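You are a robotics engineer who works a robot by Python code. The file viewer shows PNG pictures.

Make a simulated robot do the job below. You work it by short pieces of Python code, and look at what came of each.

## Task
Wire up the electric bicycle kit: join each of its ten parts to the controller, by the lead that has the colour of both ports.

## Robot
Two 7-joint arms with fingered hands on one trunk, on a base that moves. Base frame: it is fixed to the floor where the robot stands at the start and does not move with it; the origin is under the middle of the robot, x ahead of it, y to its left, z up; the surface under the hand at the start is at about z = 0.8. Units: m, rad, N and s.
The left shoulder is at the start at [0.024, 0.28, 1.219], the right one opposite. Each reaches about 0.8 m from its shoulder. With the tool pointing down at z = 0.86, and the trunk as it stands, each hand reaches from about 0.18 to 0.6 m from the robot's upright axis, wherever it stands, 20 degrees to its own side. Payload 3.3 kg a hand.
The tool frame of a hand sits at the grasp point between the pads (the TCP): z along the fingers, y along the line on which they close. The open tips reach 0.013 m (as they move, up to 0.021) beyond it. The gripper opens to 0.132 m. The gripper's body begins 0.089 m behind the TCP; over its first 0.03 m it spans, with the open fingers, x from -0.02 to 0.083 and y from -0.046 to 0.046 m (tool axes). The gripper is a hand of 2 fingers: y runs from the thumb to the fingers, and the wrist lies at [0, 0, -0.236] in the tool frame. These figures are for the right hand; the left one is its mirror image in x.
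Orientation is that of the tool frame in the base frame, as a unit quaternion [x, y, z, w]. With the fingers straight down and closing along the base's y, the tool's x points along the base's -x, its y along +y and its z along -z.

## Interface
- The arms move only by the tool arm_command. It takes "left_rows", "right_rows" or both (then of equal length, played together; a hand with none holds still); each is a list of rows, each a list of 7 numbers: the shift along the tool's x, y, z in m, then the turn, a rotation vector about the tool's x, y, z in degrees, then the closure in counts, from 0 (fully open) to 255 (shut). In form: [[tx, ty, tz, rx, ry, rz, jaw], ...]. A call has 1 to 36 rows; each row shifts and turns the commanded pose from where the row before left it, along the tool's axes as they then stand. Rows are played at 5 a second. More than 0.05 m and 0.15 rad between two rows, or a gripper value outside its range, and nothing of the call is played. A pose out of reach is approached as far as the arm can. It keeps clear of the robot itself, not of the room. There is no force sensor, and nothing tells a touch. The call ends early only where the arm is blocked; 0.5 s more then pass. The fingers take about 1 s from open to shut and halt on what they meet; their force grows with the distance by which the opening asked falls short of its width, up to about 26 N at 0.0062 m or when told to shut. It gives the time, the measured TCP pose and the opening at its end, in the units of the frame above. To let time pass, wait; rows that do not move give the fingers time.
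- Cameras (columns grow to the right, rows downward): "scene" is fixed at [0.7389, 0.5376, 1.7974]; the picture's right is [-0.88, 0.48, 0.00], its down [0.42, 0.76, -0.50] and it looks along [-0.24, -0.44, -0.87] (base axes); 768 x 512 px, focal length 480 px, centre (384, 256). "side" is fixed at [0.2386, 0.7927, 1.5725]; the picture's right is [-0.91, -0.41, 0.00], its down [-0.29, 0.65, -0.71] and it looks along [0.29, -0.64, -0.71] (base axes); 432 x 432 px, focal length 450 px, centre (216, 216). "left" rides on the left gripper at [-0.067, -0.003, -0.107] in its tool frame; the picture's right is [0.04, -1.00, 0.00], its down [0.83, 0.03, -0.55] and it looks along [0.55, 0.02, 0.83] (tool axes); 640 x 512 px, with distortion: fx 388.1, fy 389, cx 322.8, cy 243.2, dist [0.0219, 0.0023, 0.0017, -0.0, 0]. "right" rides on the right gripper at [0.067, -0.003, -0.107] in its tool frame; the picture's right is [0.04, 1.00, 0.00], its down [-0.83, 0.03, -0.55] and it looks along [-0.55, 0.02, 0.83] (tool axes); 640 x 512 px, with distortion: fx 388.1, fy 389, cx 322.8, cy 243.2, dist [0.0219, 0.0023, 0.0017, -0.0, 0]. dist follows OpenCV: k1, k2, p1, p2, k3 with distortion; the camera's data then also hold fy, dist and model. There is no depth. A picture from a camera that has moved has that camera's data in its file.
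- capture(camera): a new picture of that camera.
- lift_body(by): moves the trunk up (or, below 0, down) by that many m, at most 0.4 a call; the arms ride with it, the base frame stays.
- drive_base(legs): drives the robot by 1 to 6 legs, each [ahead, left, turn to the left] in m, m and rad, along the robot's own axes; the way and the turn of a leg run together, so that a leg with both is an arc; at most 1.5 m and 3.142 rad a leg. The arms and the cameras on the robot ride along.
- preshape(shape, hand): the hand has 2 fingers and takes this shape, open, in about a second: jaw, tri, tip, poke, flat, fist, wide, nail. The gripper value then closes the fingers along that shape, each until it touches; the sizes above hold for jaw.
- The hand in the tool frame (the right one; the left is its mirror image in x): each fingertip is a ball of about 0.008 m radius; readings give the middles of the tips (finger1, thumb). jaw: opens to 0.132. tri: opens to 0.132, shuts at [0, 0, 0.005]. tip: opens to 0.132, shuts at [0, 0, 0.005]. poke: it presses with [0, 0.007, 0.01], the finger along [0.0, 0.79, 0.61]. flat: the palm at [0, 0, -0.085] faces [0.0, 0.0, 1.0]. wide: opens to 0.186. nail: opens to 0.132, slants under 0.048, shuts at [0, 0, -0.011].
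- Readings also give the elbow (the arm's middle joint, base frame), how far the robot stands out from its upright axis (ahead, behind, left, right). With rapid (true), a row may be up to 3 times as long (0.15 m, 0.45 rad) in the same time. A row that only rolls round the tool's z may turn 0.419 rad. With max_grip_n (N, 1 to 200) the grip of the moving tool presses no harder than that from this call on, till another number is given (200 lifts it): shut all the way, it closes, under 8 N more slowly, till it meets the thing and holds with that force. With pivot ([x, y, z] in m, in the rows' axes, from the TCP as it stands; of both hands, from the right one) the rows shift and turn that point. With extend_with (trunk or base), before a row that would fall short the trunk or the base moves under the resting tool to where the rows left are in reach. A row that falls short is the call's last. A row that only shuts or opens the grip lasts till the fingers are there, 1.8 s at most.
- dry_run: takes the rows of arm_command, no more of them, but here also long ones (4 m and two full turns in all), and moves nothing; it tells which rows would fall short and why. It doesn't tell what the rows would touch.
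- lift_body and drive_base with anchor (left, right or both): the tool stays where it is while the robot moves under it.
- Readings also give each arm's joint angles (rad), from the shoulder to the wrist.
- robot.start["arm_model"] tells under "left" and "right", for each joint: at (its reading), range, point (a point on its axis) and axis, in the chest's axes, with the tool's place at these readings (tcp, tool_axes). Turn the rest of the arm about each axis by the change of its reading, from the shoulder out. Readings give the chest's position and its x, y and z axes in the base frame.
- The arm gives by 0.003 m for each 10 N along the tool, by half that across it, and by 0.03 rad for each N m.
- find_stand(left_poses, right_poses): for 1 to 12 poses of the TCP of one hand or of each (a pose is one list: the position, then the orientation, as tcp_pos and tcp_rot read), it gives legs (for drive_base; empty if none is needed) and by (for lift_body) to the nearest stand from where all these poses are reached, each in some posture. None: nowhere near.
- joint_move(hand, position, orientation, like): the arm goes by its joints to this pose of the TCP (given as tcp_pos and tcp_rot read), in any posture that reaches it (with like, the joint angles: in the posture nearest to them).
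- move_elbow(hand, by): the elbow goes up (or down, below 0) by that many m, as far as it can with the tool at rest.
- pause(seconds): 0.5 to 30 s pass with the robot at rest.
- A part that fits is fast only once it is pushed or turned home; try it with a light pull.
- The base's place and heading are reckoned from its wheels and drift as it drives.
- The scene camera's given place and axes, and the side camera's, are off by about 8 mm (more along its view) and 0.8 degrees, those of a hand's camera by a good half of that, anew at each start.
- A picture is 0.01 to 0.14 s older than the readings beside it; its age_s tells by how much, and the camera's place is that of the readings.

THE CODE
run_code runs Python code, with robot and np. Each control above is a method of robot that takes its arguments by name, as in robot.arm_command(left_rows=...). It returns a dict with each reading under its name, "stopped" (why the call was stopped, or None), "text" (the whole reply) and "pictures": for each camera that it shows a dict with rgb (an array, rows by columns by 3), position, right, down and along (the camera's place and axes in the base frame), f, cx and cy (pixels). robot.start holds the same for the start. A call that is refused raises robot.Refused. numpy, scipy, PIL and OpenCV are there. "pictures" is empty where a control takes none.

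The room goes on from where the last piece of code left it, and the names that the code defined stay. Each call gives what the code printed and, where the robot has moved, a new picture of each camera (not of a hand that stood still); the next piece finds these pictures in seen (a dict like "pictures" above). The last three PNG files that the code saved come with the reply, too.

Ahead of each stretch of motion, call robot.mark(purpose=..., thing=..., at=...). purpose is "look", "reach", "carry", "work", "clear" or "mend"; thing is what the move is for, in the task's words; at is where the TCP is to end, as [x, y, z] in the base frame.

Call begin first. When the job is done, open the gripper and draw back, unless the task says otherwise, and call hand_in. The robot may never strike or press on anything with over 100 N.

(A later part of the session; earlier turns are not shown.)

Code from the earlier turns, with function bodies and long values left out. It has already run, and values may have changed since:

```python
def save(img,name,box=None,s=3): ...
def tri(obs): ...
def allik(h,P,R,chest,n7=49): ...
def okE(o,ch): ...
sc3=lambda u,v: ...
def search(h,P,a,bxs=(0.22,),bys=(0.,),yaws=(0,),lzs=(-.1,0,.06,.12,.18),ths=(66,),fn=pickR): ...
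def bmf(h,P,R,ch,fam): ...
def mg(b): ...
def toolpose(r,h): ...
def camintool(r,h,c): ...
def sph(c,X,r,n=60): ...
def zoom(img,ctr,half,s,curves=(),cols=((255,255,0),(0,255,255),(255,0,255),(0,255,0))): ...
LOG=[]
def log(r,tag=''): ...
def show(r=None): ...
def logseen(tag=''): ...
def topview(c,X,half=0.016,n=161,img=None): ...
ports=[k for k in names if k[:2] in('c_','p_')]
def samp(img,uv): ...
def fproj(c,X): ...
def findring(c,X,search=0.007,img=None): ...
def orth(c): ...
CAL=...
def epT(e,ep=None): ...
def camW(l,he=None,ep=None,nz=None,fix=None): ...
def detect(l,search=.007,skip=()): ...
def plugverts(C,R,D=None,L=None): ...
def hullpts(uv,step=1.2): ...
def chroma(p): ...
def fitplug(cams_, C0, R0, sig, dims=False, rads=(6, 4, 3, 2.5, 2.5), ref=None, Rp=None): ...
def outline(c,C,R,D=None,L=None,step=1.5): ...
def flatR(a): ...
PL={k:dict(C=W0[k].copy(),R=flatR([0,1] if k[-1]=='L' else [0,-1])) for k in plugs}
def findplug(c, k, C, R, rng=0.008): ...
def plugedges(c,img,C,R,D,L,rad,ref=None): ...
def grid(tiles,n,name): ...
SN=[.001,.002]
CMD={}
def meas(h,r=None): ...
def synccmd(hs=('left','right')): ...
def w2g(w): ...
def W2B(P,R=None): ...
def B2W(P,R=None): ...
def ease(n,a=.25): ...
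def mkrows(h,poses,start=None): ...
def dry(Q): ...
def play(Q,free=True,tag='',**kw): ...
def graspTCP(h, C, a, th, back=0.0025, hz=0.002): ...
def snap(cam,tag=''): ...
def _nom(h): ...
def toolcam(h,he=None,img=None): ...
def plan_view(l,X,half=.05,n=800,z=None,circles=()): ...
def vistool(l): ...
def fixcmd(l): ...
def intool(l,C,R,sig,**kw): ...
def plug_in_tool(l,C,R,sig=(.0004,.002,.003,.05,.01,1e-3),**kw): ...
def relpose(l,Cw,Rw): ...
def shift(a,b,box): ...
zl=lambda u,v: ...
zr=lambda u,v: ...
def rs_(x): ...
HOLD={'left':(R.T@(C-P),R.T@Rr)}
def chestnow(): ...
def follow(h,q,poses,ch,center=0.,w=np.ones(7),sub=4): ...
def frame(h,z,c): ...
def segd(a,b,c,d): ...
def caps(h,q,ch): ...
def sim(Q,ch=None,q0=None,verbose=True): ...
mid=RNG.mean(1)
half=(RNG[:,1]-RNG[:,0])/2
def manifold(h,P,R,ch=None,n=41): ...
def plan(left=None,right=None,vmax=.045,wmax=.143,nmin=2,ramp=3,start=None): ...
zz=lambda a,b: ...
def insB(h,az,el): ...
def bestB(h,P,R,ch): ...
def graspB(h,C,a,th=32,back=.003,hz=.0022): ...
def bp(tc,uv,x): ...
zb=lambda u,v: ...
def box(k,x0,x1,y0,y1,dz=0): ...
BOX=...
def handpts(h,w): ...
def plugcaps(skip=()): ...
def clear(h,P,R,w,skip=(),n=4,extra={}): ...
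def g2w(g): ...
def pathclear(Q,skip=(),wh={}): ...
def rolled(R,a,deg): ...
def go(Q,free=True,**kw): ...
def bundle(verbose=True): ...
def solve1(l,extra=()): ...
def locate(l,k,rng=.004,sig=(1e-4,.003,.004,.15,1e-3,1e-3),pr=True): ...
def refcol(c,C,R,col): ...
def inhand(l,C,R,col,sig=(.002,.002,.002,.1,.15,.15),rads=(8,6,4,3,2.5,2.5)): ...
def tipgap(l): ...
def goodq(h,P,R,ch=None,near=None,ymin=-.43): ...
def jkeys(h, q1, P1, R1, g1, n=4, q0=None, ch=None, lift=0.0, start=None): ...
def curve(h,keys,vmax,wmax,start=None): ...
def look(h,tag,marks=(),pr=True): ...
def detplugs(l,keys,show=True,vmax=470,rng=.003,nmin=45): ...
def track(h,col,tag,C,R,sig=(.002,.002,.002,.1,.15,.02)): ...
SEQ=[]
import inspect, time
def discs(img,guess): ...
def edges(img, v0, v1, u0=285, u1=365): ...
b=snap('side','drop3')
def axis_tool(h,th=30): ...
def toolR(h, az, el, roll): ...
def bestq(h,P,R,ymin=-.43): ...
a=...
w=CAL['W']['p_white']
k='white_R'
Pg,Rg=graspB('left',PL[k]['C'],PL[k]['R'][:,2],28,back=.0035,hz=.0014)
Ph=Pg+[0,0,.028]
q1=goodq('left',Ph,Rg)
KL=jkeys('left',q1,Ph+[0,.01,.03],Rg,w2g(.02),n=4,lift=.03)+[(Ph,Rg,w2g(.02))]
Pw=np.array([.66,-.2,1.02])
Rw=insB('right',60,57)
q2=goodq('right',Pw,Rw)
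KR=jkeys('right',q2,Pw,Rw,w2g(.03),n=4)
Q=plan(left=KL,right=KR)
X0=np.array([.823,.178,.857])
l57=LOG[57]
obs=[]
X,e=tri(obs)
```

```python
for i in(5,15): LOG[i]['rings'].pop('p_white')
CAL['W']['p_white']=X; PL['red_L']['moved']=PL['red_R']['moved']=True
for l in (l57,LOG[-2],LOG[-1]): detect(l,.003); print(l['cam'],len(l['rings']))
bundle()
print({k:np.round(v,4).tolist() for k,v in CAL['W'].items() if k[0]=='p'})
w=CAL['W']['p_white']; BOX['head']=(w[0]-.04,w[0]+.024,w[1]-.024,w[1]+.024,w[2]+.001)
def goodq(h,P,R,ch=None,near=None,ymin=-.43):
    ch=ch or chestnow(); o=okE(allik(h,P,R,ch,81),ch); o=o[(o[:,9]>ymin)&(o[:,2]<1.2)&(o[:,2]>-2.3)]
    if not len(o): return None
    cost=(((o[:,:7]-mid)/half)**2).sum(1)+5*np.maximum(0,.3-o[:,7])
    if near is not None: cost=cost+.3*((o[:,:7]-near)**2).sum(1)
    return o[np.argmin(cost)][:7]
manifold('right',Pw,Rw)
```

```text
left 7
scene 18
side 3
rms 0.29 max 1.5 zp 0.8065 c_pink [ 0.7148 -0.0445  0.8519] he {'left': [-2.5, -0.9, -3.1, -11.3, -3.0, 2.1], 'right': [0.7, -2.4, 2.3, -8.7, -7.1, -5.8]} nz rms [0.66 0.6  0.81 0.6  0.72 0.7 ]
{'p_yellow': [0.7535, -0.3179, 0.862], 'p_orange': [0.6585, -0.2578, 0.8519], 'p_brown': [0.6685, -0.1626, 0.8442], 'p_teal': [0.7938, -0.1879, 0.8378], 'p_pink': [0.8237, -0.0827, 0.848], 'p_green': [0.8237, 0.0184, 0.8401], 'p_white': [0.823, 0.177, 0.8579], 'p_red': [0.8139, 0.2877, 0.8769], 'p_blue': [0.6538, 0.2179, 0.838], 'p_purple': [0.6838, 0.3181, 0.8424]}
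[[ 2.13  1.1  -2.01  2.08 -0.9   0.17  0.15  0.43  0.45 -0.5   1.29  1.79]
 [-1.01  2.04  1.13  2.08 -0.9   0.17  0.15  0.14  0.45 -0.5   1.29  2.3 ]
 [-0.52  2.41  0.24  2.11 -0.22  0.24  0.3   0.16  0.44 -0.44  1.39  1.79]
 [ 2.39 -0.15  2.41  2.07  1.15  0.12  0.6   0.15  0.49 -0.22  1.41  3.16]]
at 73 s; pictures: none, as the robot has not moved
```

```python
def bestq(h,P,R,ymin=-.43,ch_=None):
    c_=ch_ or chestnow(); o=okE(allik(h,np.array(P,float),R,c_,121),c_); o=o[(o[:,9]>ymin)&(o[:,10]>.92)&(o[:,2]<1.2)&(o[:,2]>-2.35)&(o[:,0]>-.3)]
    if not len(o): return None
    return o[np.argmax(np.minimum(o[:,7],.45)+.5*np.minimum(o[:,9],-.36))]
def row(h,P,el,azs):
    s=''
    for az in azs:
        o=bestq(h,P,insB(h,az,el)); s+=' |%3d '%az+('m%.2f y%.2f z%.2f'%(o[7],o[9],o[10]) if o is not None else 'none'.ljust(18))
    return s
for P in ([.6,0,.93],[.6,.08,.93],[.65,0,.95],[.66,-.1,.98],[.7,-.2,1.0]):
    for el in(45,57): print(P,el,row('right',P,el,(-20,0,20,40,60,80)))
for k in ports:
    if k[0]=='p' and CAL['W'][k][1]>.1: continue
    print(k.ljust(9),row('right',CAL['W'][k]+[0,0,.017],58,(-40,-20,0,20,40,60)))
```

```text
[0.6, 0, 0.93] 45  |-20 none               |  0 none               | 20 m0.25 y-0.30 z0.98 | 40 m0.25 y-0.30 z0.96 | 60 m0.31 y-0.39 z1.11 | 80 m0.45 y-0.39 z1.24
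[0.6, 0, 0.93] 57  |-20 m0.00 y-0.11 z1.29 |  0 m0.12 y-0.14 z1.30 | 20 m0.28 y-0.18 z1.33 | 40 m0.36 y-0.27 z1.28 | 60 m0.42 y-0.34 z1.21 | 80 m0.54 y-0.36 z1.24
[0.6, 0.08, 0.93] 45  |-20 none               |  0 m0.04 y-0.18 z1.03 | 20 m0.25 y-0.23 z1.00 | 40 m0.44 y-0.24 z0.97 | 60 m0.51 y-0.31 z1.13 | 80 m0.51 y-0.33 z1.11
[0.6, 0.08, 0.93] 57  |-20 none               |  0 m0.01 y-0.16 z1.01 | 20 m0.14 y-0.14 z1.28 | 40 m0.37 y-0.20 z1.27 | 60 m0.54 y-0.26 z1.23 | 80 m0.52 y-0.28 z1.20
[0.65, 0, 0.95] 45  |-20 none               |  0 m0.07 y-0.12 z1.31 | 20 m0.30 y-0.28 z0.98 | 40 m0.39 y-0.33 z1.20 | 60 m0.46 y-0.38 z1.24 | 80 m0.48 y-0.38 z1.25
[0.65, 0, 0.95] 57  |-20 m0.06 y-0.12 z1.30 |  0 m0.20 y-0.16 z1.33 | 20 m0.40 y-0.21 z1.33 | 40 m0.45 y-0.30 z1.27 | 60 m0.48 y-0.34 z1.22 | 80 m0.46 y-0.35 z1.21
[0.66, -0.1, 0.98] 45  |-20 m0.13 y-0.14 z1.35 |  0 m0.25 y-0.19 z1.36 | 20 m0.16 y-0.34 z0.98 | 40 m0.20 y-0.41 z1.31 | 60 none               | 80 none              
[0.66, -0.1, 0.98] 57  |-20 m0.31 y-0.19 z1.37 |  0 m0.34 y-0.25 z1.36 | 20 m0.32 y-0.34 z1.32 | 40 m0.33 y-0.39 z1.31 | 60 m0.40 y-0.42 z1.31 | 80 m0.52 y-0.42 z1.29
[0.7, -0.2, 1.0] 45  |-20 m0.07 y-0.27 z1.35 |  0 m0.15 y-0.36 z1.33 | 20 m0.12 y-0.26 z0.95 | 40 none               | 60 none               | 80 none              
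[0.7, -0.2, 1.0] 57  |-20 m0.26 y-0.31 z1.37 |  0 m0.32 y-0.37 z1.36 | 20 none               | 40 none               | 60 none               | 80 none              
c_brown    |-40 m0.03 y-0.12 z1.22 |-20 m0.18 y-0.15 z1.25 |  0 m0.34 y-0.19 z1.26 | 20 m0.46 y-0.28 z1.23 | 40 m0.47 y-0.35 z1.16 | 60 m0.56 y-0.36 z1.21
c_yellow   |-40 m0.04 y-0.17 z1.02 |-20 m0.13 y-0.21 z1.00 |  0 m0.26 y-0.17 z1.24 | 20 m0.46 y-0.24 z1.23 | 40 m0.45 y-0.32 z1.16 | 60 m0.49 y-0.35 z1.14
c_purple   |-40 m0.11 y-0.14 z1.04 |-20 m0.17 y-0.18 z1.02 |  0 m0.28 y-0.21 z0.99 | 20 m0.39 y-0.20 z1.22 | 40 m0.47 y-0.28 z1.17 | 60 m0.46 y-0.31 z1.13
c_orange   |-40 none               |-20 m0.13 y-0.14 z1.03 |  0 m0.26 y-0.18 z1.01 | 20 m0.31 y-0.18 z1.20 | 40 m0.46 y-0.24 z1.17 | 60 m0.46 y-0.28 z1.13
c_blue     |-40 none               |-20 none               |  0 m0.15 y-0.15 z1.02 | 20 m0.23 y-0.16 z1.16 | 40 m0.41 y-0.21 z1.16 | 60 m0.48 y-0.24 z1.13
c_pink     |-40 m0.12 y-0.19 z1.03 |-20 m0.21 y-0.23 z1.00 |  0 m0.39 y-0.21 z1.24 | 20 m0.49 y-0.29 z1.21 | 40 m0.48 y-0.35 z1.15 | 60 m0.69 y-0.36 z1.18
c_white    |-40 m0.18 y-0.16 z1.05 |-20 m0.24 y-0.20 z1.02 |  0 m0.36 y-0.23 z0.99 | 20 m0.49 y-0.25 z1.21 | 40 m0.49 y-0.31 z1.15 | 60 m0.51 y-0.33 z1.14
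c_teal     |-40 m0.04 y-0.12 z1.07 |-20 m0.21 y-0.17 z1.03 |  0 m0.32 y-0.20 z1.00 | 20 m0.43 y-0.22 z1.21 | 40 m0.47 y-0.28 z1.15 | 60 m0.49 y-0.30 z1.14
c_red      |-40 none               |-20 m0.09 y-0.13 z1.06 |  0 m0.22 y-0.17 z1.02 | 20 m0.35 y-0.19 z1.17 | 40 m0.48 y-0.24 z1.15 | 60 m0.46 y-0.26 z1.13
c_green    |-40 none               |-20 none               |  0 m0.11 y-0.14 z1.05 | 20 m0.25 y-0.17 z1.11 | 40 m0.39 y-0.20 z1.13 | 60 m0.45 y-0.22 z1.13
p_yellow   |-40 m0.26 y-0.36 z1.25 |-20 m0.35 y-0.33 z0.96 |  0 m0.39 y-0.27 z0.95 | 20 m0.29 y-0.24 z0.97 | 40 m0.16 y-0.23 z1.00 | 60 m0.05 y-0.27 z1.02
p_orange   |-40 m0.12 y-0.30 z1.26 |-20 m0.21 y-0.36 z0.95 |  0 m0.31 y-0.37 z0.95 | 20 m0.23 y-0.26 z0.93 | 40 none               | 60 none              
p_brown    |-40 m0.18 y-0.21 z1.26 |-20 m0.22 y-0.24 z1.27 |  0 m0.36 y-0.32 z1.24 | 20 m0.43 y-0.42 z1.19 | 40 m0.05 y-0.26 z0.94 | 60 none              
p_teal     |-40 m0.38 y-0.26 z1.05 |-20 m0.48 y-0.26 z1.00 |  0 m0.45 y-0.26 z0.97 | 20 m0.44 y-0.27 z0.98 | 40 m0.49 y-0.41 z1.21 | 60 m0.51 y-0.40 z1.20
p_pink     |-40 m0.22 y-0.17 z1.11 |-20 m0.40 y-0.22 z1.09 |  0 m0.45 y-0.24 z1.03 | 20 m0.45 y-0.25 z1.02 | 40 m0.46 y-0.26 z1.04 | 60 m0.46 y-0.29 z1.15
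p_green    |-40 none               |-20 none               |  0 m0.23 y-0.17 z1.10 | 20 m0.37 y-0.20 z1.12 | 40 m0.43 y-0.21 z1.15 | 60 m0.37 y-0.20 z1.17
at 73 s; pictures: none, as the robot has not moved
```

```python
def goodq(h,P,R,ch=None,near=None,ymin=-.43):
    ch=ch or chestnow(); o=okE(allik(h,np.array(P,float),R,ch,121),ch); o=o[(o[:,9]>ymin)&(o[:,2]<1.2)&(o[:,2]>-2.35)&(o[:,0]>-.3)]
    if not len(o): return None
    cost=(((o[:,:7]-mid)/half)**2).sum(1)+5*np.maximum(0,.3-o[:,7])
    if near is not None: cost=cost+.3*((o[:,:7]-near)**2).sum(1)
    return o[np.argmin(cost)][:7]
Pg,Rg=graspB('left',PL[k:='white_R']['C'],PL[k]['R'][:,2],28,back=.0035,hz=.0014); Ph=Pg+[0,0,.028]
q1=goodq('left',Ph,Rg)
KL=jkeys('left',q1,Ph+[0,.012,.025],Rg,w2g(.02),n=4,lift=.03)+[(Ph,Rg,w2g(.02))]
Pw=np.array([.66,-.07,1.0]); Rw=insB('right',50,57); q2=goodq('right',Pw,Rw); print(np.round(q2,2))
KR=jkeys('right',q2,Pw,Rw,w2g(.03),n=4)
for K in(KL,KR): print([np.round(x[0],3).tolist() for x in K])
Q=plan(left=KL,right=KR); sim(Q); pathclear(Q,skip=(k,))
for h in Q: print(h,len(plan(**{h:KL if h=='left' else KR})[h]))
```

```text
[ 1.72  0.67 -1.54  2.08 -1.17 -0.22  0.65]
[[0.682, 0.118, 0.973], [0.62, 0.015, 0.912], [0.542, -0.085, 0.865], [0.461, -0.166, 0.863], [0.461, -0.178, 0.838]]
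[[0.584, 0.114, 1.218], [0.624, 0.066, 1.143], [0.65, 0.003, 1.07], [0.66, -0.07, 1.0]]
left rows 22 err 0.0000 margin 0.35 (row 0 q5) end [0.62, -0.02, -1.27, 1.42, -0.67, -0.23, 2.11] elbow y 0.27..0.46 zmin 0.98
right rows 22 err 0.0000 margin 0.24 (row 0 q5) end [1.71, 0.66, -1.53, 2.07, -1.17, -0.22, 0.65] elbow y -0.40..-0.28 zmin 1.25
arm gap min 0.055 at row 8, end 0.126
left least clearance ((27.7, 'table', 'fball'), 21) end (27.7, 'table', 'fball')
right least clearance ((124.6, 'key', 'tnail'), 21) end (124.6, 'key', 'tnail')
left 22
right 16
at 73 s; pictures: none, as the robot has not moved
```

```python
KR=[(p+[0,-.035,.01] if i<3 else p,R_,g) for i,(p,R_,g) in enumerate(KR)]
Q=plan(left=KL,right=KR); sim(Q)
robot.mark(purpose='reach',thing='white lead',at=Pg.tolist())
r=go(Q,max_grip_n=200)
for kk in('red_L','red_R'): PL[kk]['moved']=True
l=look('left','hover white_R',marks=['blue_R','purple_R','white_R','teal_R'])
fw=locate(l,'white_R'); c=camW(l)
grid([zoom(c['rgb'],(320,256),(320,256),1.6,[outline(c,fw['C'],fw['R'])])],1,'a.png')
```

```text
left rows 22 err 0.0000 margin 0.35 (row 0 q5) end [0.62, -0.02, -1.27, 1.42, -0.67, -0.23, 2.11] elbow y 0.27..0.46 zmin 0.98
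right rows 22 err 0.0000 margin 0.24 (row 0 q5) end [1.68, 0.66, -1.48, 2.07, -1.21, -0.23, 0.64] elbow y -0.40..-0.28 zmin 1.24
arm gap min 0.088 at row 9, end 0.126
left meas-cmd mm [ 1.3 -0.6 -1.9] mrad [ 8.5 -1.9 -0.5] w 0.0202 q [0.58, -0.03, -1.22, 1.43, -0.71, -0.26, 2.07]
right meas-cmd mm [ 1.9 -1.2  1.2] mrad [ 2.4 -5.  -0.2] w 0.0294 q [1.64, 0.65, -1.43, 2.07, -1.25, -0.25, 0.64]
left marks [] ['blue_R', 'purple_R', 'white_R'] err 2.09 nz [-0.6 -0.7  2.2 -1.1  0.7  2.3]
white_R [ 0.4615 -0.1846  0.8065] moved [0.6 0.5 0. ] axis [-0.01 -1.    0.  ] 118 0.31
at 78 s; pictures: scene, right, left, side, a.png
```

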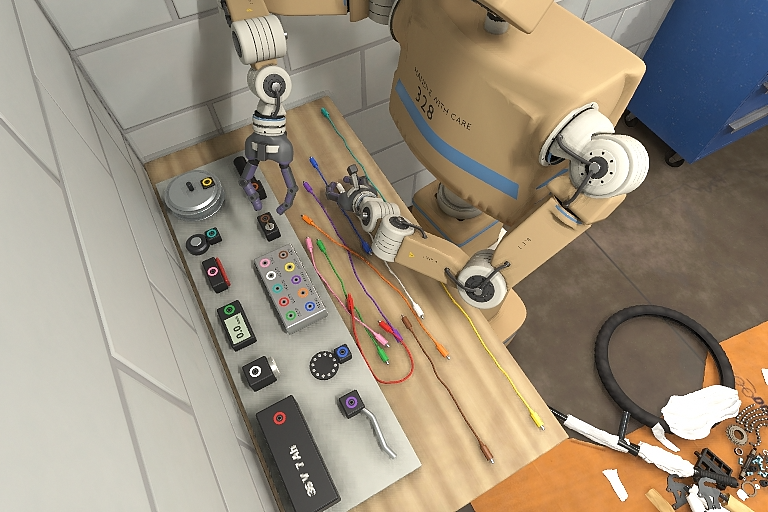

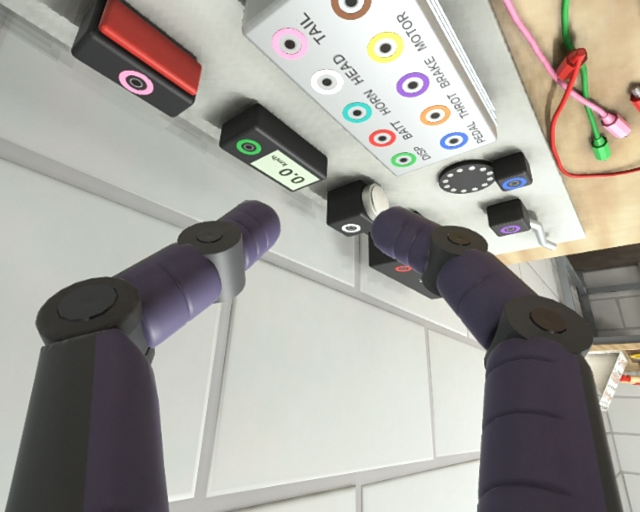

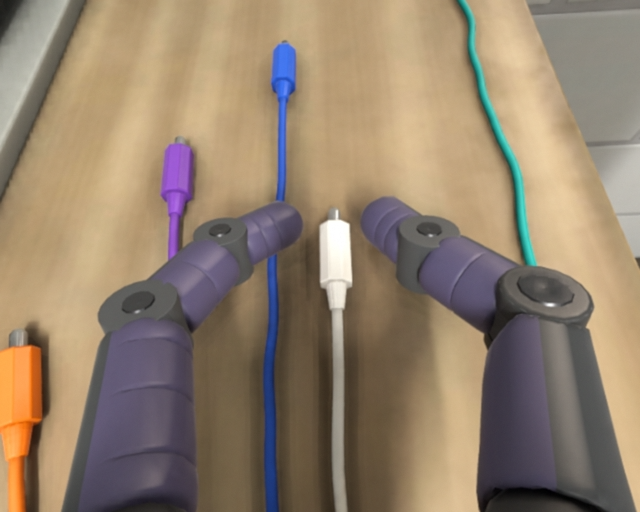

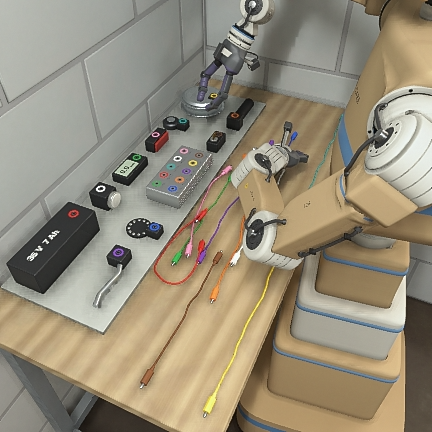

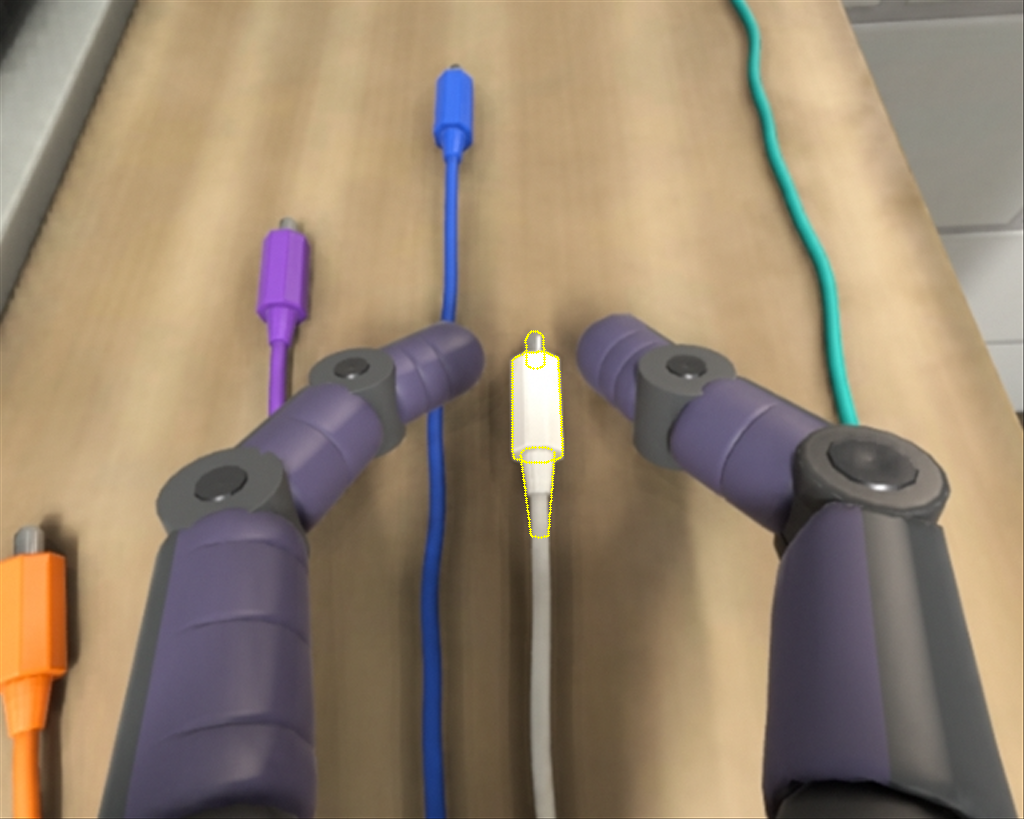

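```python
fixcmd(l); PL['white_R']['C']=fw['C']; PL['white_R']['R']=fw['R']
Pg,Rg=graspB('left',fw['C'],fw['R'][:,2],28,back=.0035,hz=.0014); Pg=Pg+[-.0005,0,0]
Q=plan(left=[(Pg,Rg,w2g(.016))],vmax=.014)
r=play(Q,free=False)
SEQ.clear(); Ct,Rt=Rg.T@(fw['C']-Pg),Rg.T@fw['R']
fl=track('left','white','at white_R',Ct,Rt,sig=(.003,.003,.003,.1,.03,.02))
grid(SEQ,1,'a.png')
```

```text
left vis-cmd mm [ 1.4 -0.5 -0.5] mrad [ 2.2 -0.3  1.7]
left meas-cmd mm [-1.8 -1.1  1. ] mrad [-4.8 -2.2 -2.3] w 0.0164 q [0.56, -0.04, -1.24, 1.32, -0.67, -0.18, 1.98]
at white_R off(up,side,along) [ 0.1 -0.4  0.8] theta 27.3 yaw 0.2 120 0.08 w 0.0164 [[16.4, 4.5], [-15.7, 4.7]]
at 80 s; pictures: scene, left, side, a.png
```

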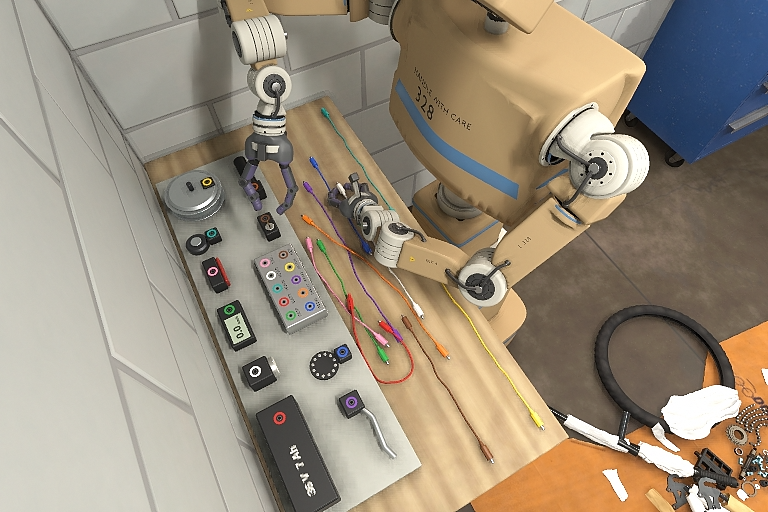

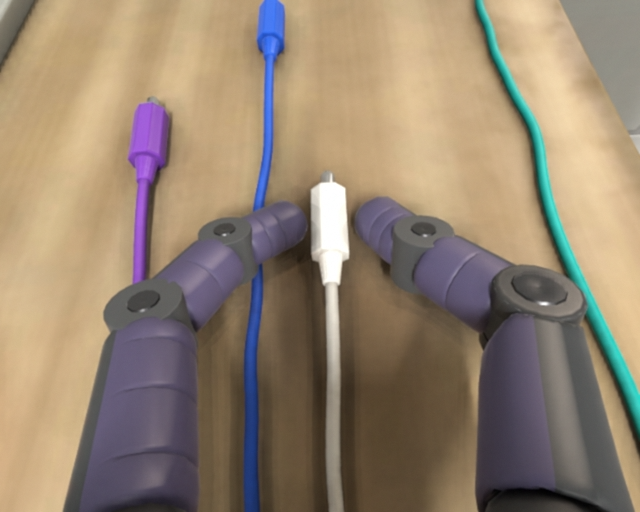

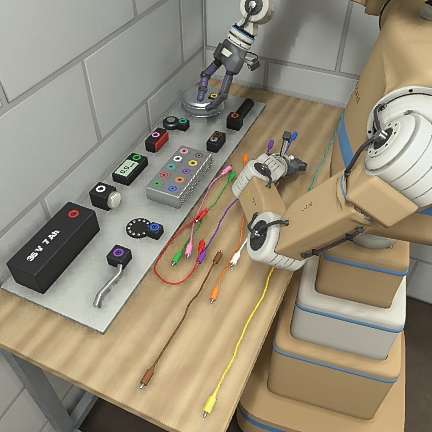

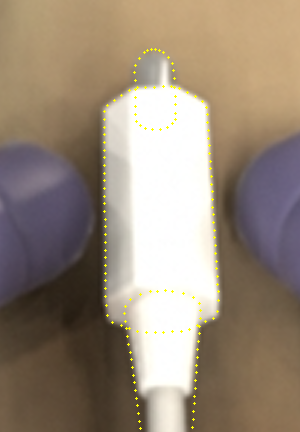

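```python
l1=LOG[-1]
Q=plan(left=[(Pg+[0,.001,-.0025],Rg,w2g(.016))],vmax=.014); r=play(Q,free=False)
fl2=track('left','white','lower',fl['C'],fl['R'],sig=(.003,.003,.003,.1,.03,.02)); l2=LOG[-1]
for kk in('purple_R','blue_R'):
    o=[]
    for l_ in(l1,l2):
        tc=toolcam('left',img=l_['c']['rgb']); C_,R_=Rg.T@(PL[kk]['C']-Pg),Rg.T@PL[kk]['R']
        f_=inhand(l_,C_,R_,kk.split('_')[0],(.003,.003,.003,.1,.03,.02)); o.append(Rg@f_['C'])
    print(kk,np.round(np.array(o)*1e3,1).tolist())
grid(SEQ,2,'a.png')
```

```text
left meas-cmd mm [-1.1 -1.2  3. ] mrad [-11.1  -0.7   0.1] w 0.0152 q [0.56, -0.04, -1.24, 1.32, -0.66, -0.17, 1.98]
lower      off(up,side,along) [ 0.1 -0.7  1.3] theta 26.8 yaw 0.1 107 0.07 w 0.0152 [[16.4, 4.5], [-15.6, 5.6]]
purple_R [[72.0, -50.6, -4.7], [72.3, -51.3, -5.1]]
blue_R [[24.6, -118.7, -5.5], [24.9, -119.4, -6.3]]
at 80 s; pictures: scene, side, a.png
```

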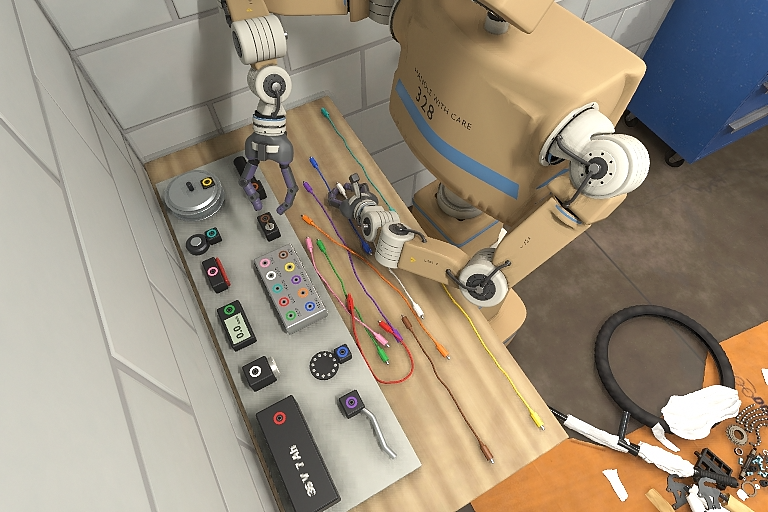

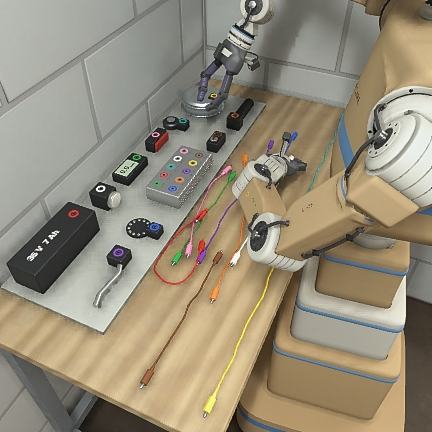

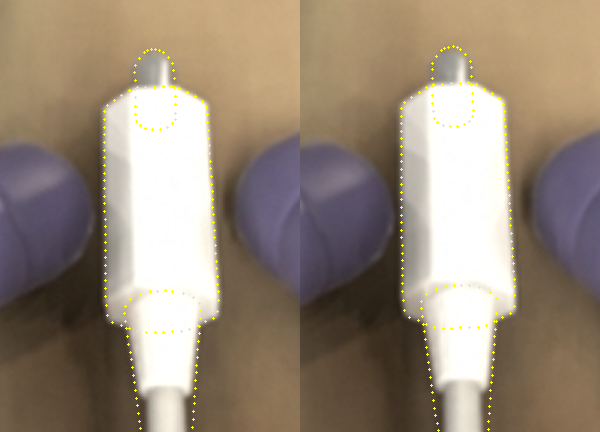

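```python
P,R=CMD['left']
r=play({'left':[(P,R,255.)]},free=False)
fl=track('left','white','shut',fl2['C'],fl2['R'],sig=(.003,.003,.003,.1,.1,.02))
robot.mark(purpose='carry',thing='white lead',at=[0.64,0.04,1.35])
Q=plan(left=[(P+[0,.003,.02],R,255.)],vmax=.008); r=play(Q,free=False)
fl=track('left','white','up',fl['C'],fl['R'],sig=(.003,.003,.003,.1,.1,.02))
time.sleep(1.0)
fl=track('left','white','up+1s',fl['C'],fl['R'],sig=(.003,.003,.003,.1,.1,.02))
grid(SEQ,5,'a.png')
```

```text
left meas-cmd mm [-1.8 -0.7  3.3] mrad [-12.3   1.5  -4.5] w 0.0079 q [0.56, -0.04, -1.24, 1.31, -0.67, -0.17, 1.98]
shut       off(up,side,along) [-0.   0.9  0.6] theta 26.6 yaw 0.5 89 0.09 w 0.0079 [[9.9, 4.7], [-11.6, 3.8]]
left meas-cmd mm [-0.5  0.3  0.7] mrad [ 0.3 -3.4 -1.6] w 0.0068 q [0.56, -0.02, -1.22, 1.4, -0.7, -0.23, 2.03]
up         off(up,side,along) [-0.5  0.9  1.3] theta 27.6 yaw 0.4 96 0.09 w 0.0068 [[11.1, 4.8], [-13.5, 5.8]]
up+1s      off(up,side,along) [-0.6  0.9  1.3] theta 27.7 yaw 0.4 94 0.06 w 0.0068 [[11.1, 4.8], [-13.5, 5.8]]
at 83 s; pictures: scene, left, side, a.png
```

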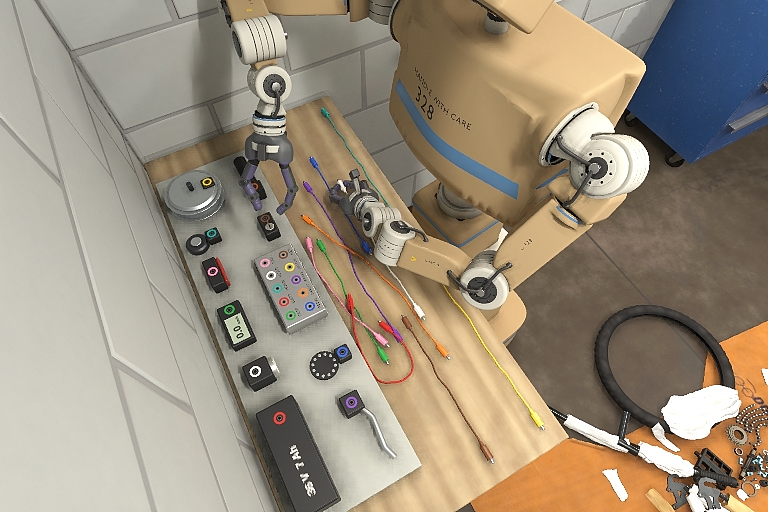

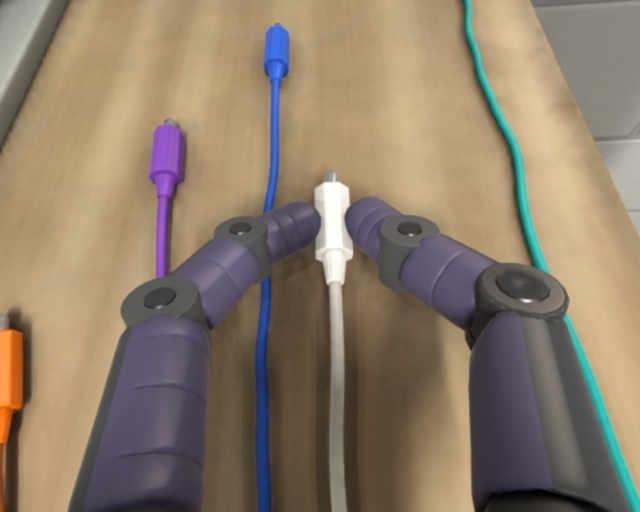

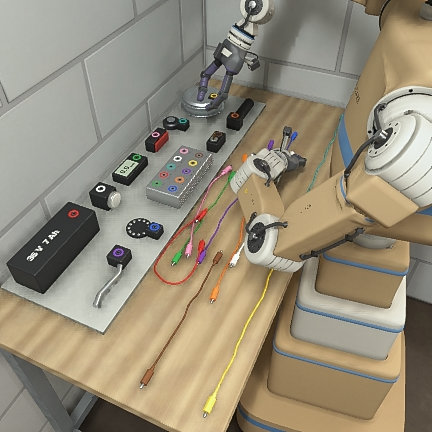

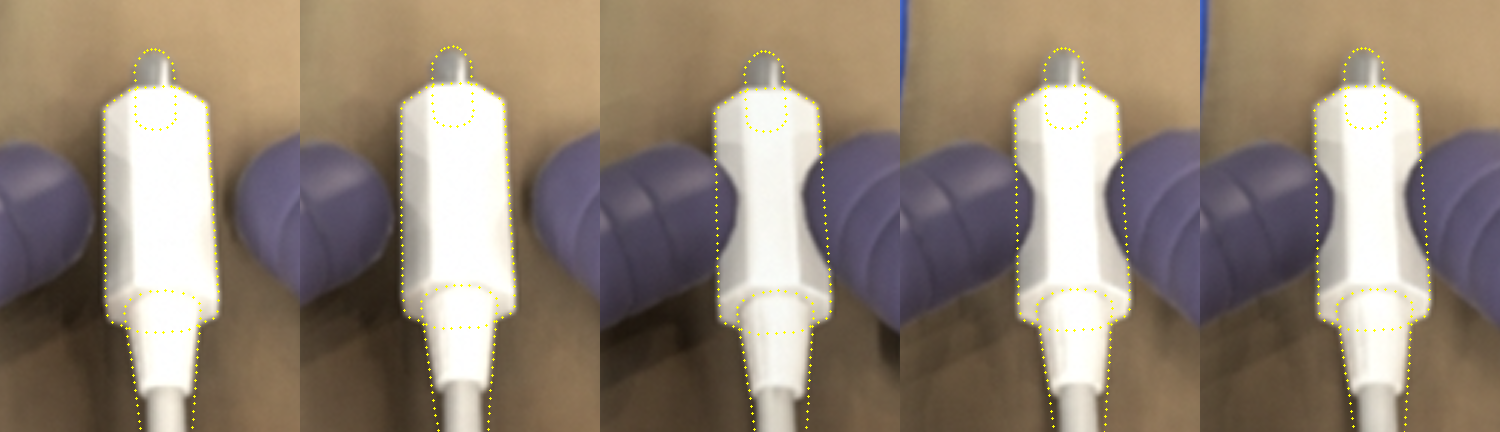

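```python
KL=[(np.array([.462,-.135,.95]),toolR('left',-90,-15,5),255),(np.array([.468,-.04,1.10]),toolR('left',-88,10,20),255),(np.array([.50,.03,1.24]),toolR('left',-82,30,30),255),(np.array([.69,.0,1.37]),toolR('left',-62,35,35),255)]
Q=plan(left=KL,vmax=.035); sim(Q); print(dry(Q)['text'])
for i,(P,R,g) in enumerate(Q['left']): print(i,np.round(P,3),np.round(R@fl['R'][:,2],2),end=' ; ' if i%2==0 else '\n')
```

```text
left rows 23 err 0.0000 margin 0.28 (row 14 q4) end [1.04, 0.15, -0.74, 1.66, -0.13, 0.08, 2.0] elbow y 0.27..0.43 zmin 0.98
arm gap min 0.073 at row 6, end 0.157
every row is in reach
left fingertips at the last pose, as now bent (base frame): [[0.697, 0.007, 1.377], [0.684, -0.009, 1.366]]
0 [ 0.461 -0.171  0.837] [-0.01 -1.    0.01] ; 1 [ 0.461 -0.167  0.856] [-0.01 -1.    0.04]
2 [ 0.461 -0.159  0.885] [-0.02 -1.    0.09] ; 3 [ 0.462 -0.148  0.918] [-0.03 -0.99  0.16]
4 [ 0.462 -0.135  0.95 ] [-0.03 -0.98  0.22] ; 5 [ 0.463 -0.119  0.981] [-0.04 -0.96  0.29]
6 [ 0.463 -0.101  1.01 ] [-0.06 -0.93  0.37] ; 7 [ 0.464 -0.081  1.038] [-0.08 -0.89  0.44]
8 [ 0.466 -0.061  1.067] [-0.1  -0.85  0.51] ; 9 [ 0.468 -0.042  1.096] [-0.12 -0.81  0.58]
10 [ 0.471 -0.025  1.126] [-0.14 -0.76  0.63] ; 11 [ 0.475 -0.007  1.155] [-0.15 -0.71  0.69]
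12 [0.482 0.011 1.184] [-0.15 -0.66  0.73] ; 13 [0.49  0.025 1.214] [-0.16 -0.62  0.77]
14 [0.503 0.03  1.246] [-0.14 -0.59  0.8 ] ; 15 [0.523 0.03  1.274] [-0.12 -0.57  0.81]
16 [0.548 0.028 1.298] [-0.1  -0.56  0.83] ; 17 [0.576 0.026 1.318] [-0.08 -0.55  0.83]
18 [0.605 0.021 1.335] [-0.06 -0.55  0.83] ; 19 [0.636 0.015 1.35 ] [-0.04 -0.55  0.83]
20 [0.663 0.008 1.361] [-0.02 -0.56  0.83] ; 21 [0.681 0.003 1.367] [-0.   -0.56  0.83]
22 [0.69 0.   1.37] [ 0.01 -0.57  0.82] ;
at 83 s; pictures: scene, side
```

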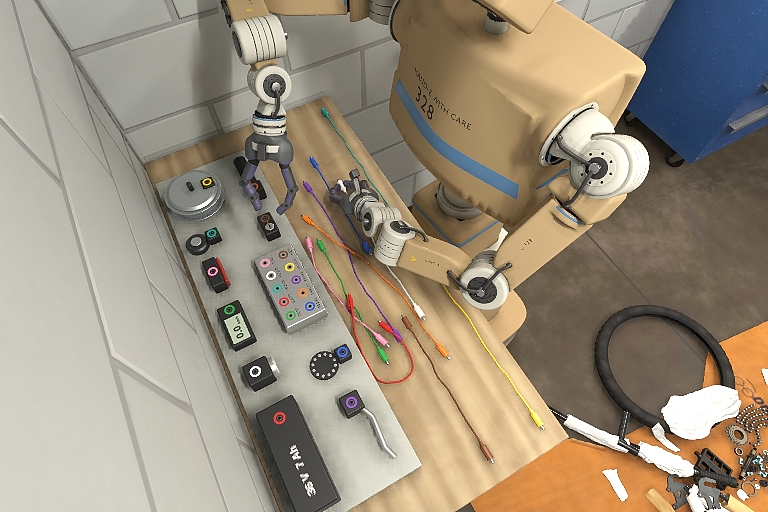

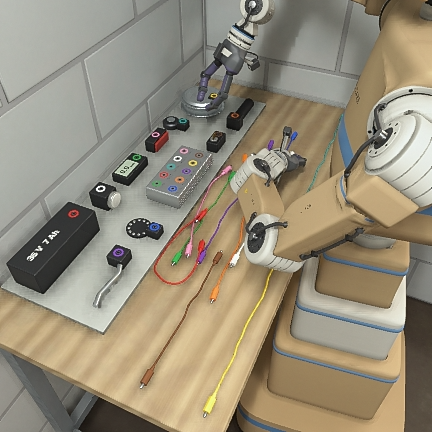

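```python
KL[2]=(np.array([.50,.03,1.26]),toolR('left',-82,30,30),255)
Q=plan(left=KL[:3],vmax=.035); r=play(Q,free=False)
SEQ[:]=SEQ[-1:]
fl=track('left','white','hang',fl['C'],fl['R'],sig=(.003,.003,.003,.1,.15,.02))
time.sleep(1.0)
fl=track('left','white','hang+1s',fl['C'],fl['R'],sig=(.003,.003,.003,.1,.15,.02))
grid(SEQ,3,'a.png')
```

```text
left meas-cmd mm [-1.   1.9 -1.2] mrad [-2.5  0.2 -1.8] w 0.0071 q [0.51, 0.41, -0.54, 2.28, -0.43, 0.24, 2.18]
hang       off(up,side,along) [-0.7  0.6  4.7] theta 29.2 yaw 1.2 34 0.38 w 0.0071 [[11.1, 4.8], [-13.5, 5.8]]
hang+1s    off(up,side,along) [-2.6  0.5  5.7] theta 19.1 yaw 1.9 40 0.34 w 0.0071 [[11.1, 4.8], [-13.5, 5.8]]
at 89 s; pictures: scene, left, side, a.png
```

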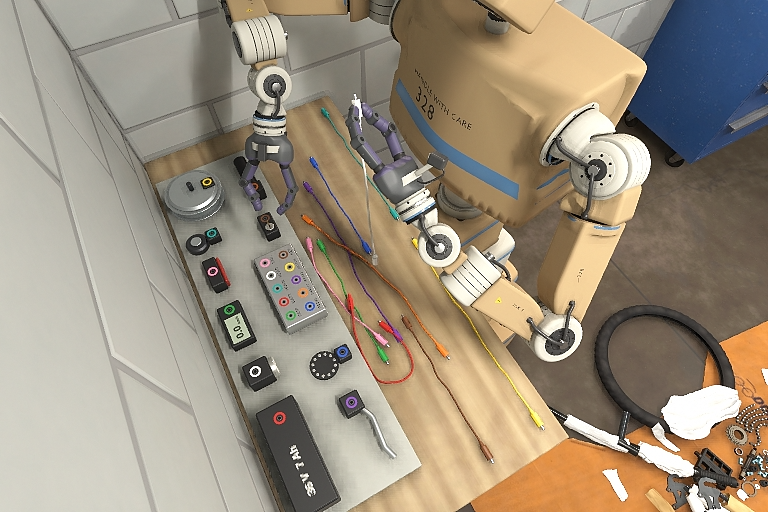

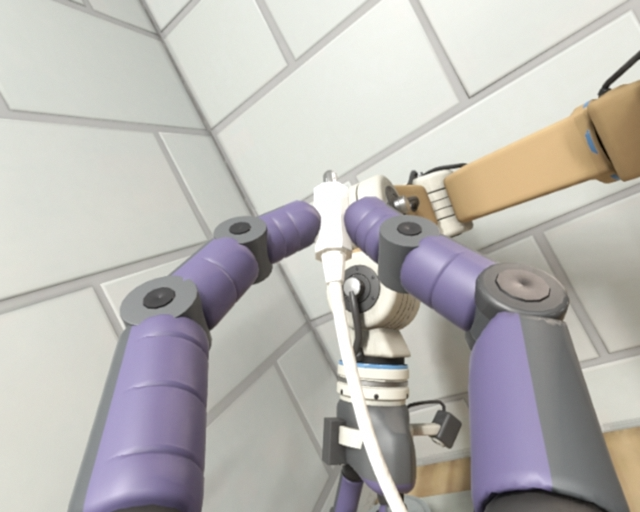

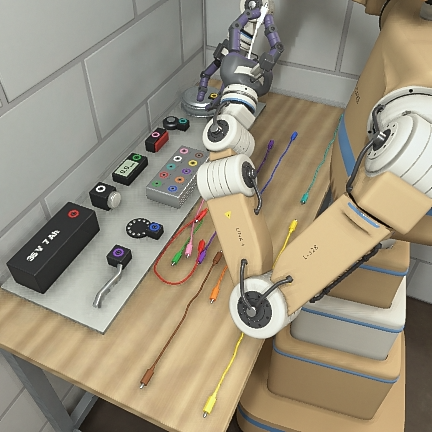

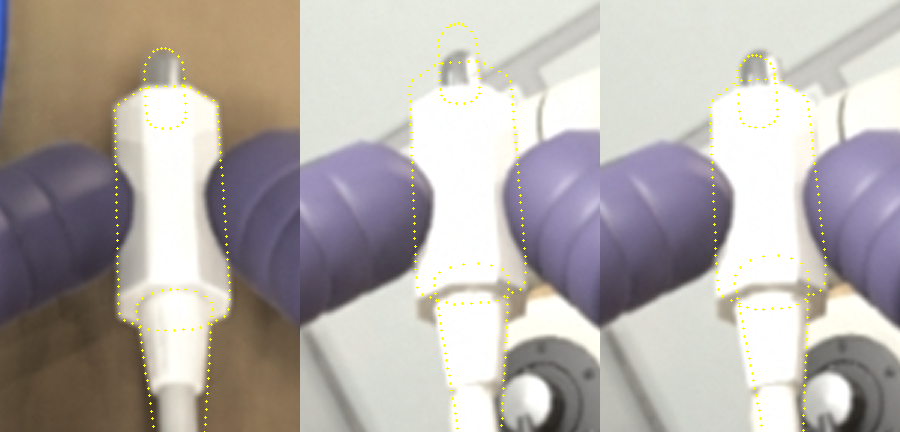

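```python
l_=[x for x in LOG if x['tag']=='up+1s'][-1]
fl=inhand(l_,fl2['C'],fl2['R'],'white',(.003,.003,.003,.1,.1,.02)); HOLD['left']=(fl['C'],fl['R']); print(fl['C'],fl['R'][:,2])
Q=plan(left=KL[3:],vmax=.03,ramp=4); sim(Q); r=play(Q,free=True)
tl=[]
for i in range(3):
    l=snap('right','hang%d'%i); tl.append(l['c']['rgb']); time.sleep(.35)
grid(tl,3,'a.png')
```

```text
[-0.00009178 -0.00089371  0.00591696] [-0.46223845  0.00676347  0.88672987]
left rows 11 err 0.0000 margin 0.27 (row 0 q4) end [1.02, 0.12, -0.68, 1.66, -0.19, 0.07, 1.96] elbow y 0.33..0.40 zmin 0.99
arm gap min 0.143 at row 4, end 0.155
left meas-cmd mm [-0.6  3.9 -0.7] mrad [-2.3  0.7 -0.9] w 0.007 q [0.97, 0.07, -0.58, 1.69, -0.29, 0.04, 1.92]
at 95 s; pictures: scene, left, side, a.png
```

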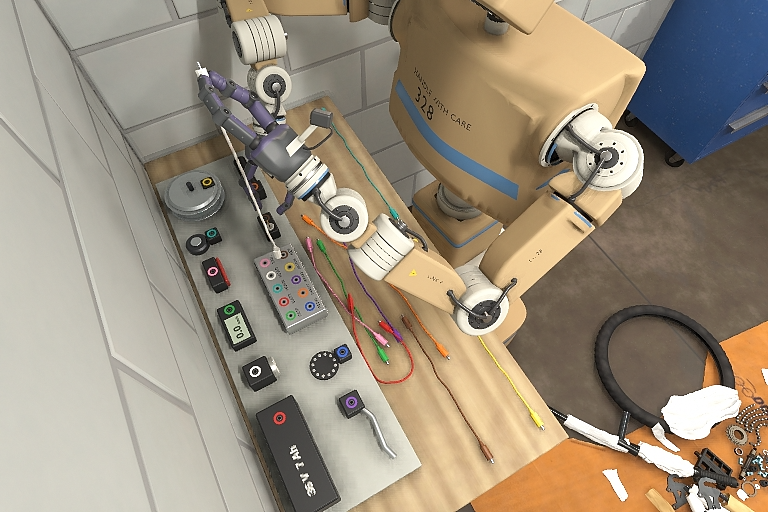

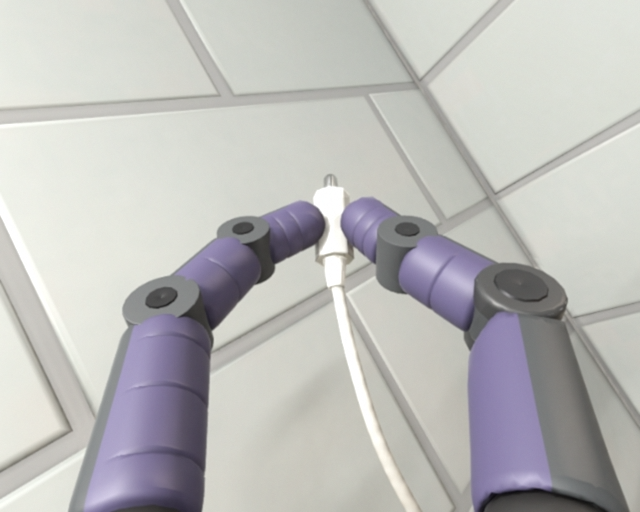

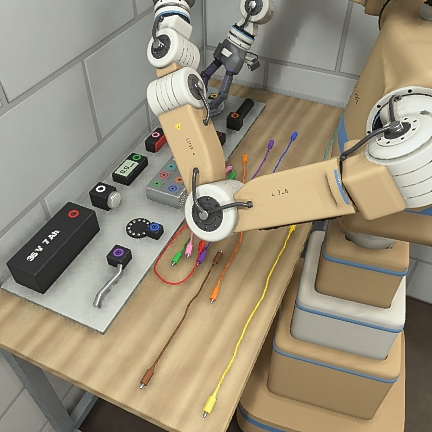

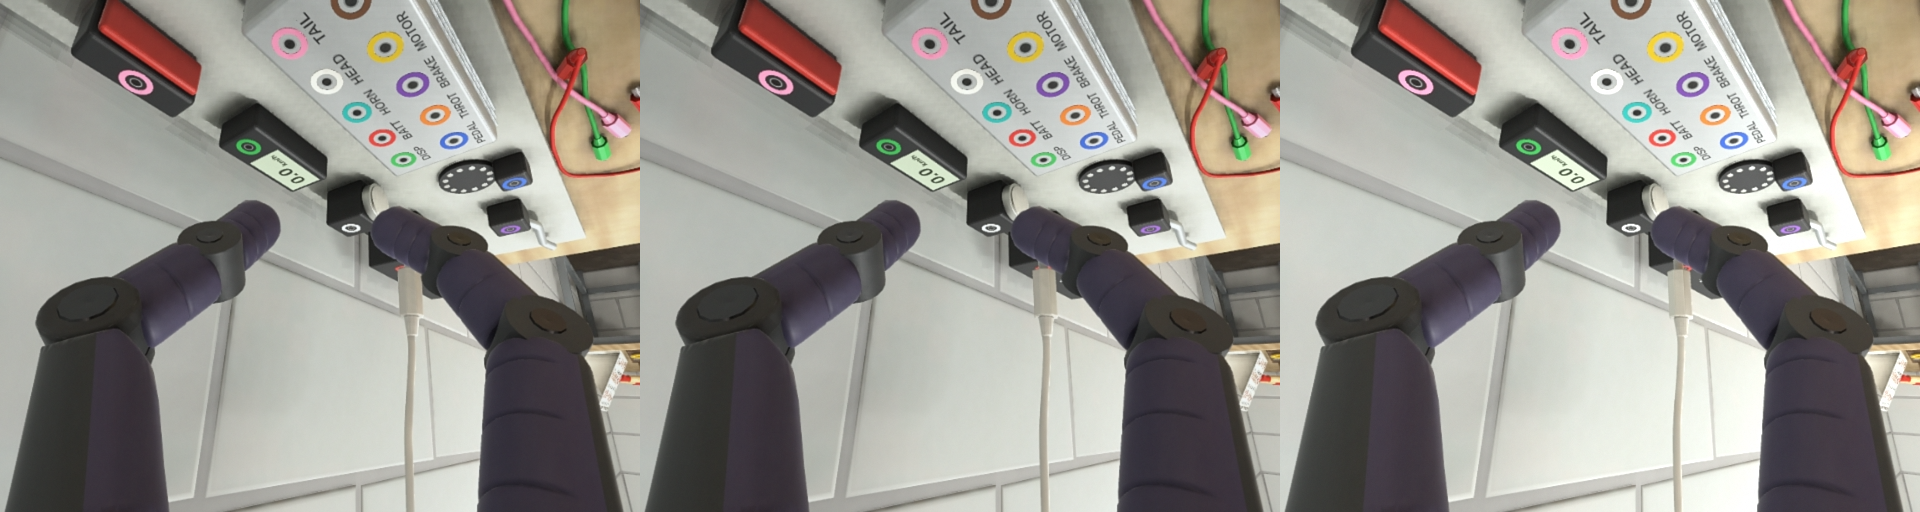

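```python
tl=[]; t2=[]
for i in range(6):
    l=snap('right','hang%d'%i); tl.append(zoom(l['c']['rgb'],(405,300),(40,60),3)); 
    if i%2==0: q=snap('left','h'); t2.append(zoom(q['c']['rgb'],(332,225),(40,60),3))
    time.sleep(.15)
old=[zoom(x['c']['rgb'],(332,225),(40,60),3) for x in LOG if x['cam']=='left' and x['tag'] in('up+1s','hang+1s')][-2:]+[zoom(seen['left']['rgb'],(332,225),(40,60),3)]
grid(tl+old+t2,6,'a.png')
```

```text
at 98 s; pictures: a.png
```

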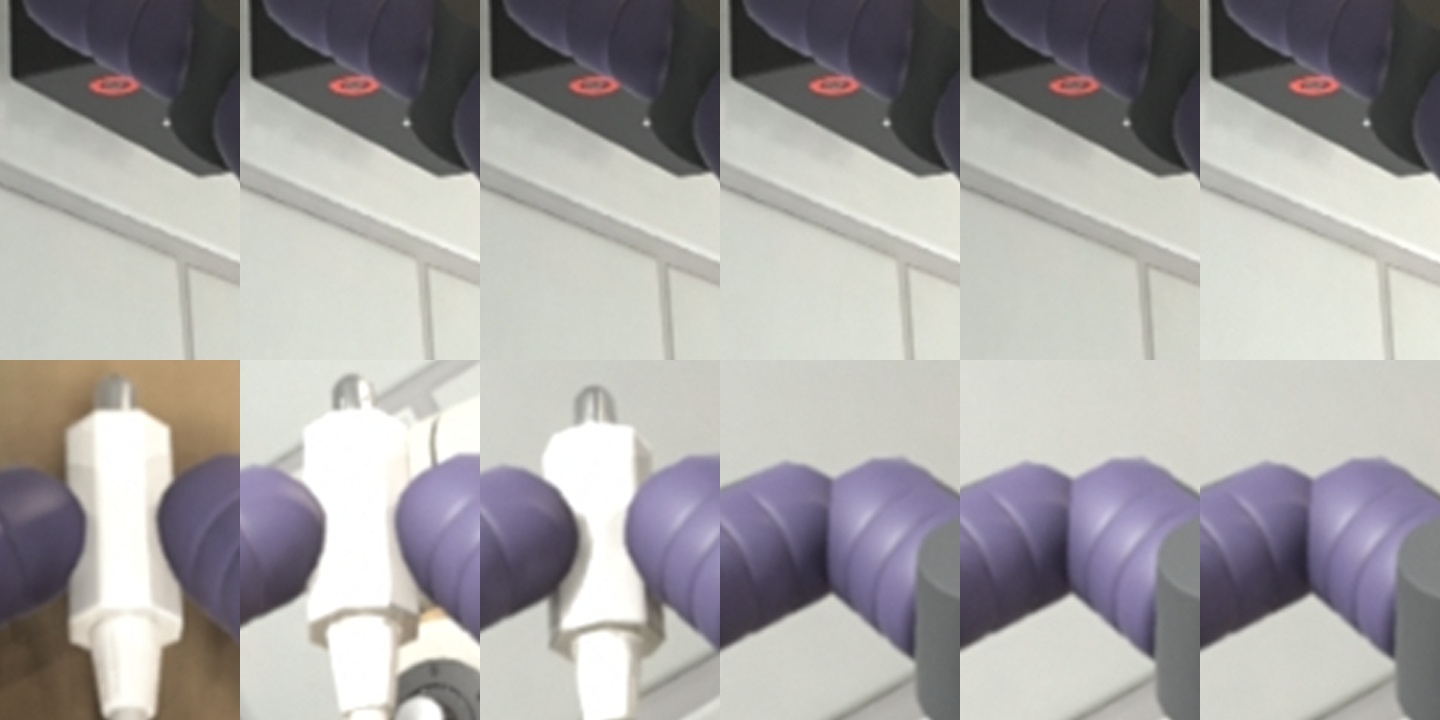

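```python
sa_=snap('scene','drop4'); sb_=snap('side','drop4'); sc_=snap('right','drop4')
save(sa_['c']['rgb'],'a.png',(140,100,560,480),3.2)
save(sc_['c']['rgb'],'b.png',None,1.5)
tl=[zoom(x['c']['rgb'],(332,222),(36,56),5) for x in LOG[-40:] if x['cam']=='left' and x['tag'] in('shut','up','up+1s','hang','hang+1s')]+[zoom(seen['left']['rgb'],(332,222),(36,56),5)]
tl=[np.clip((t.astype(np.float32)/255)**2.0*255,0,255).astype(np.uint8) for t in tl]
for t in tl:
    for y in range(0,t.shape[0],50): t[y,::4]=(255,255,0)
    for x in range(0,t.shape[1],50): t[::4,x]=(255,255,0)
grid(tl,3,'c.png')
```

```text
at 98 s; pictures: a.png, b.png, c.png
```

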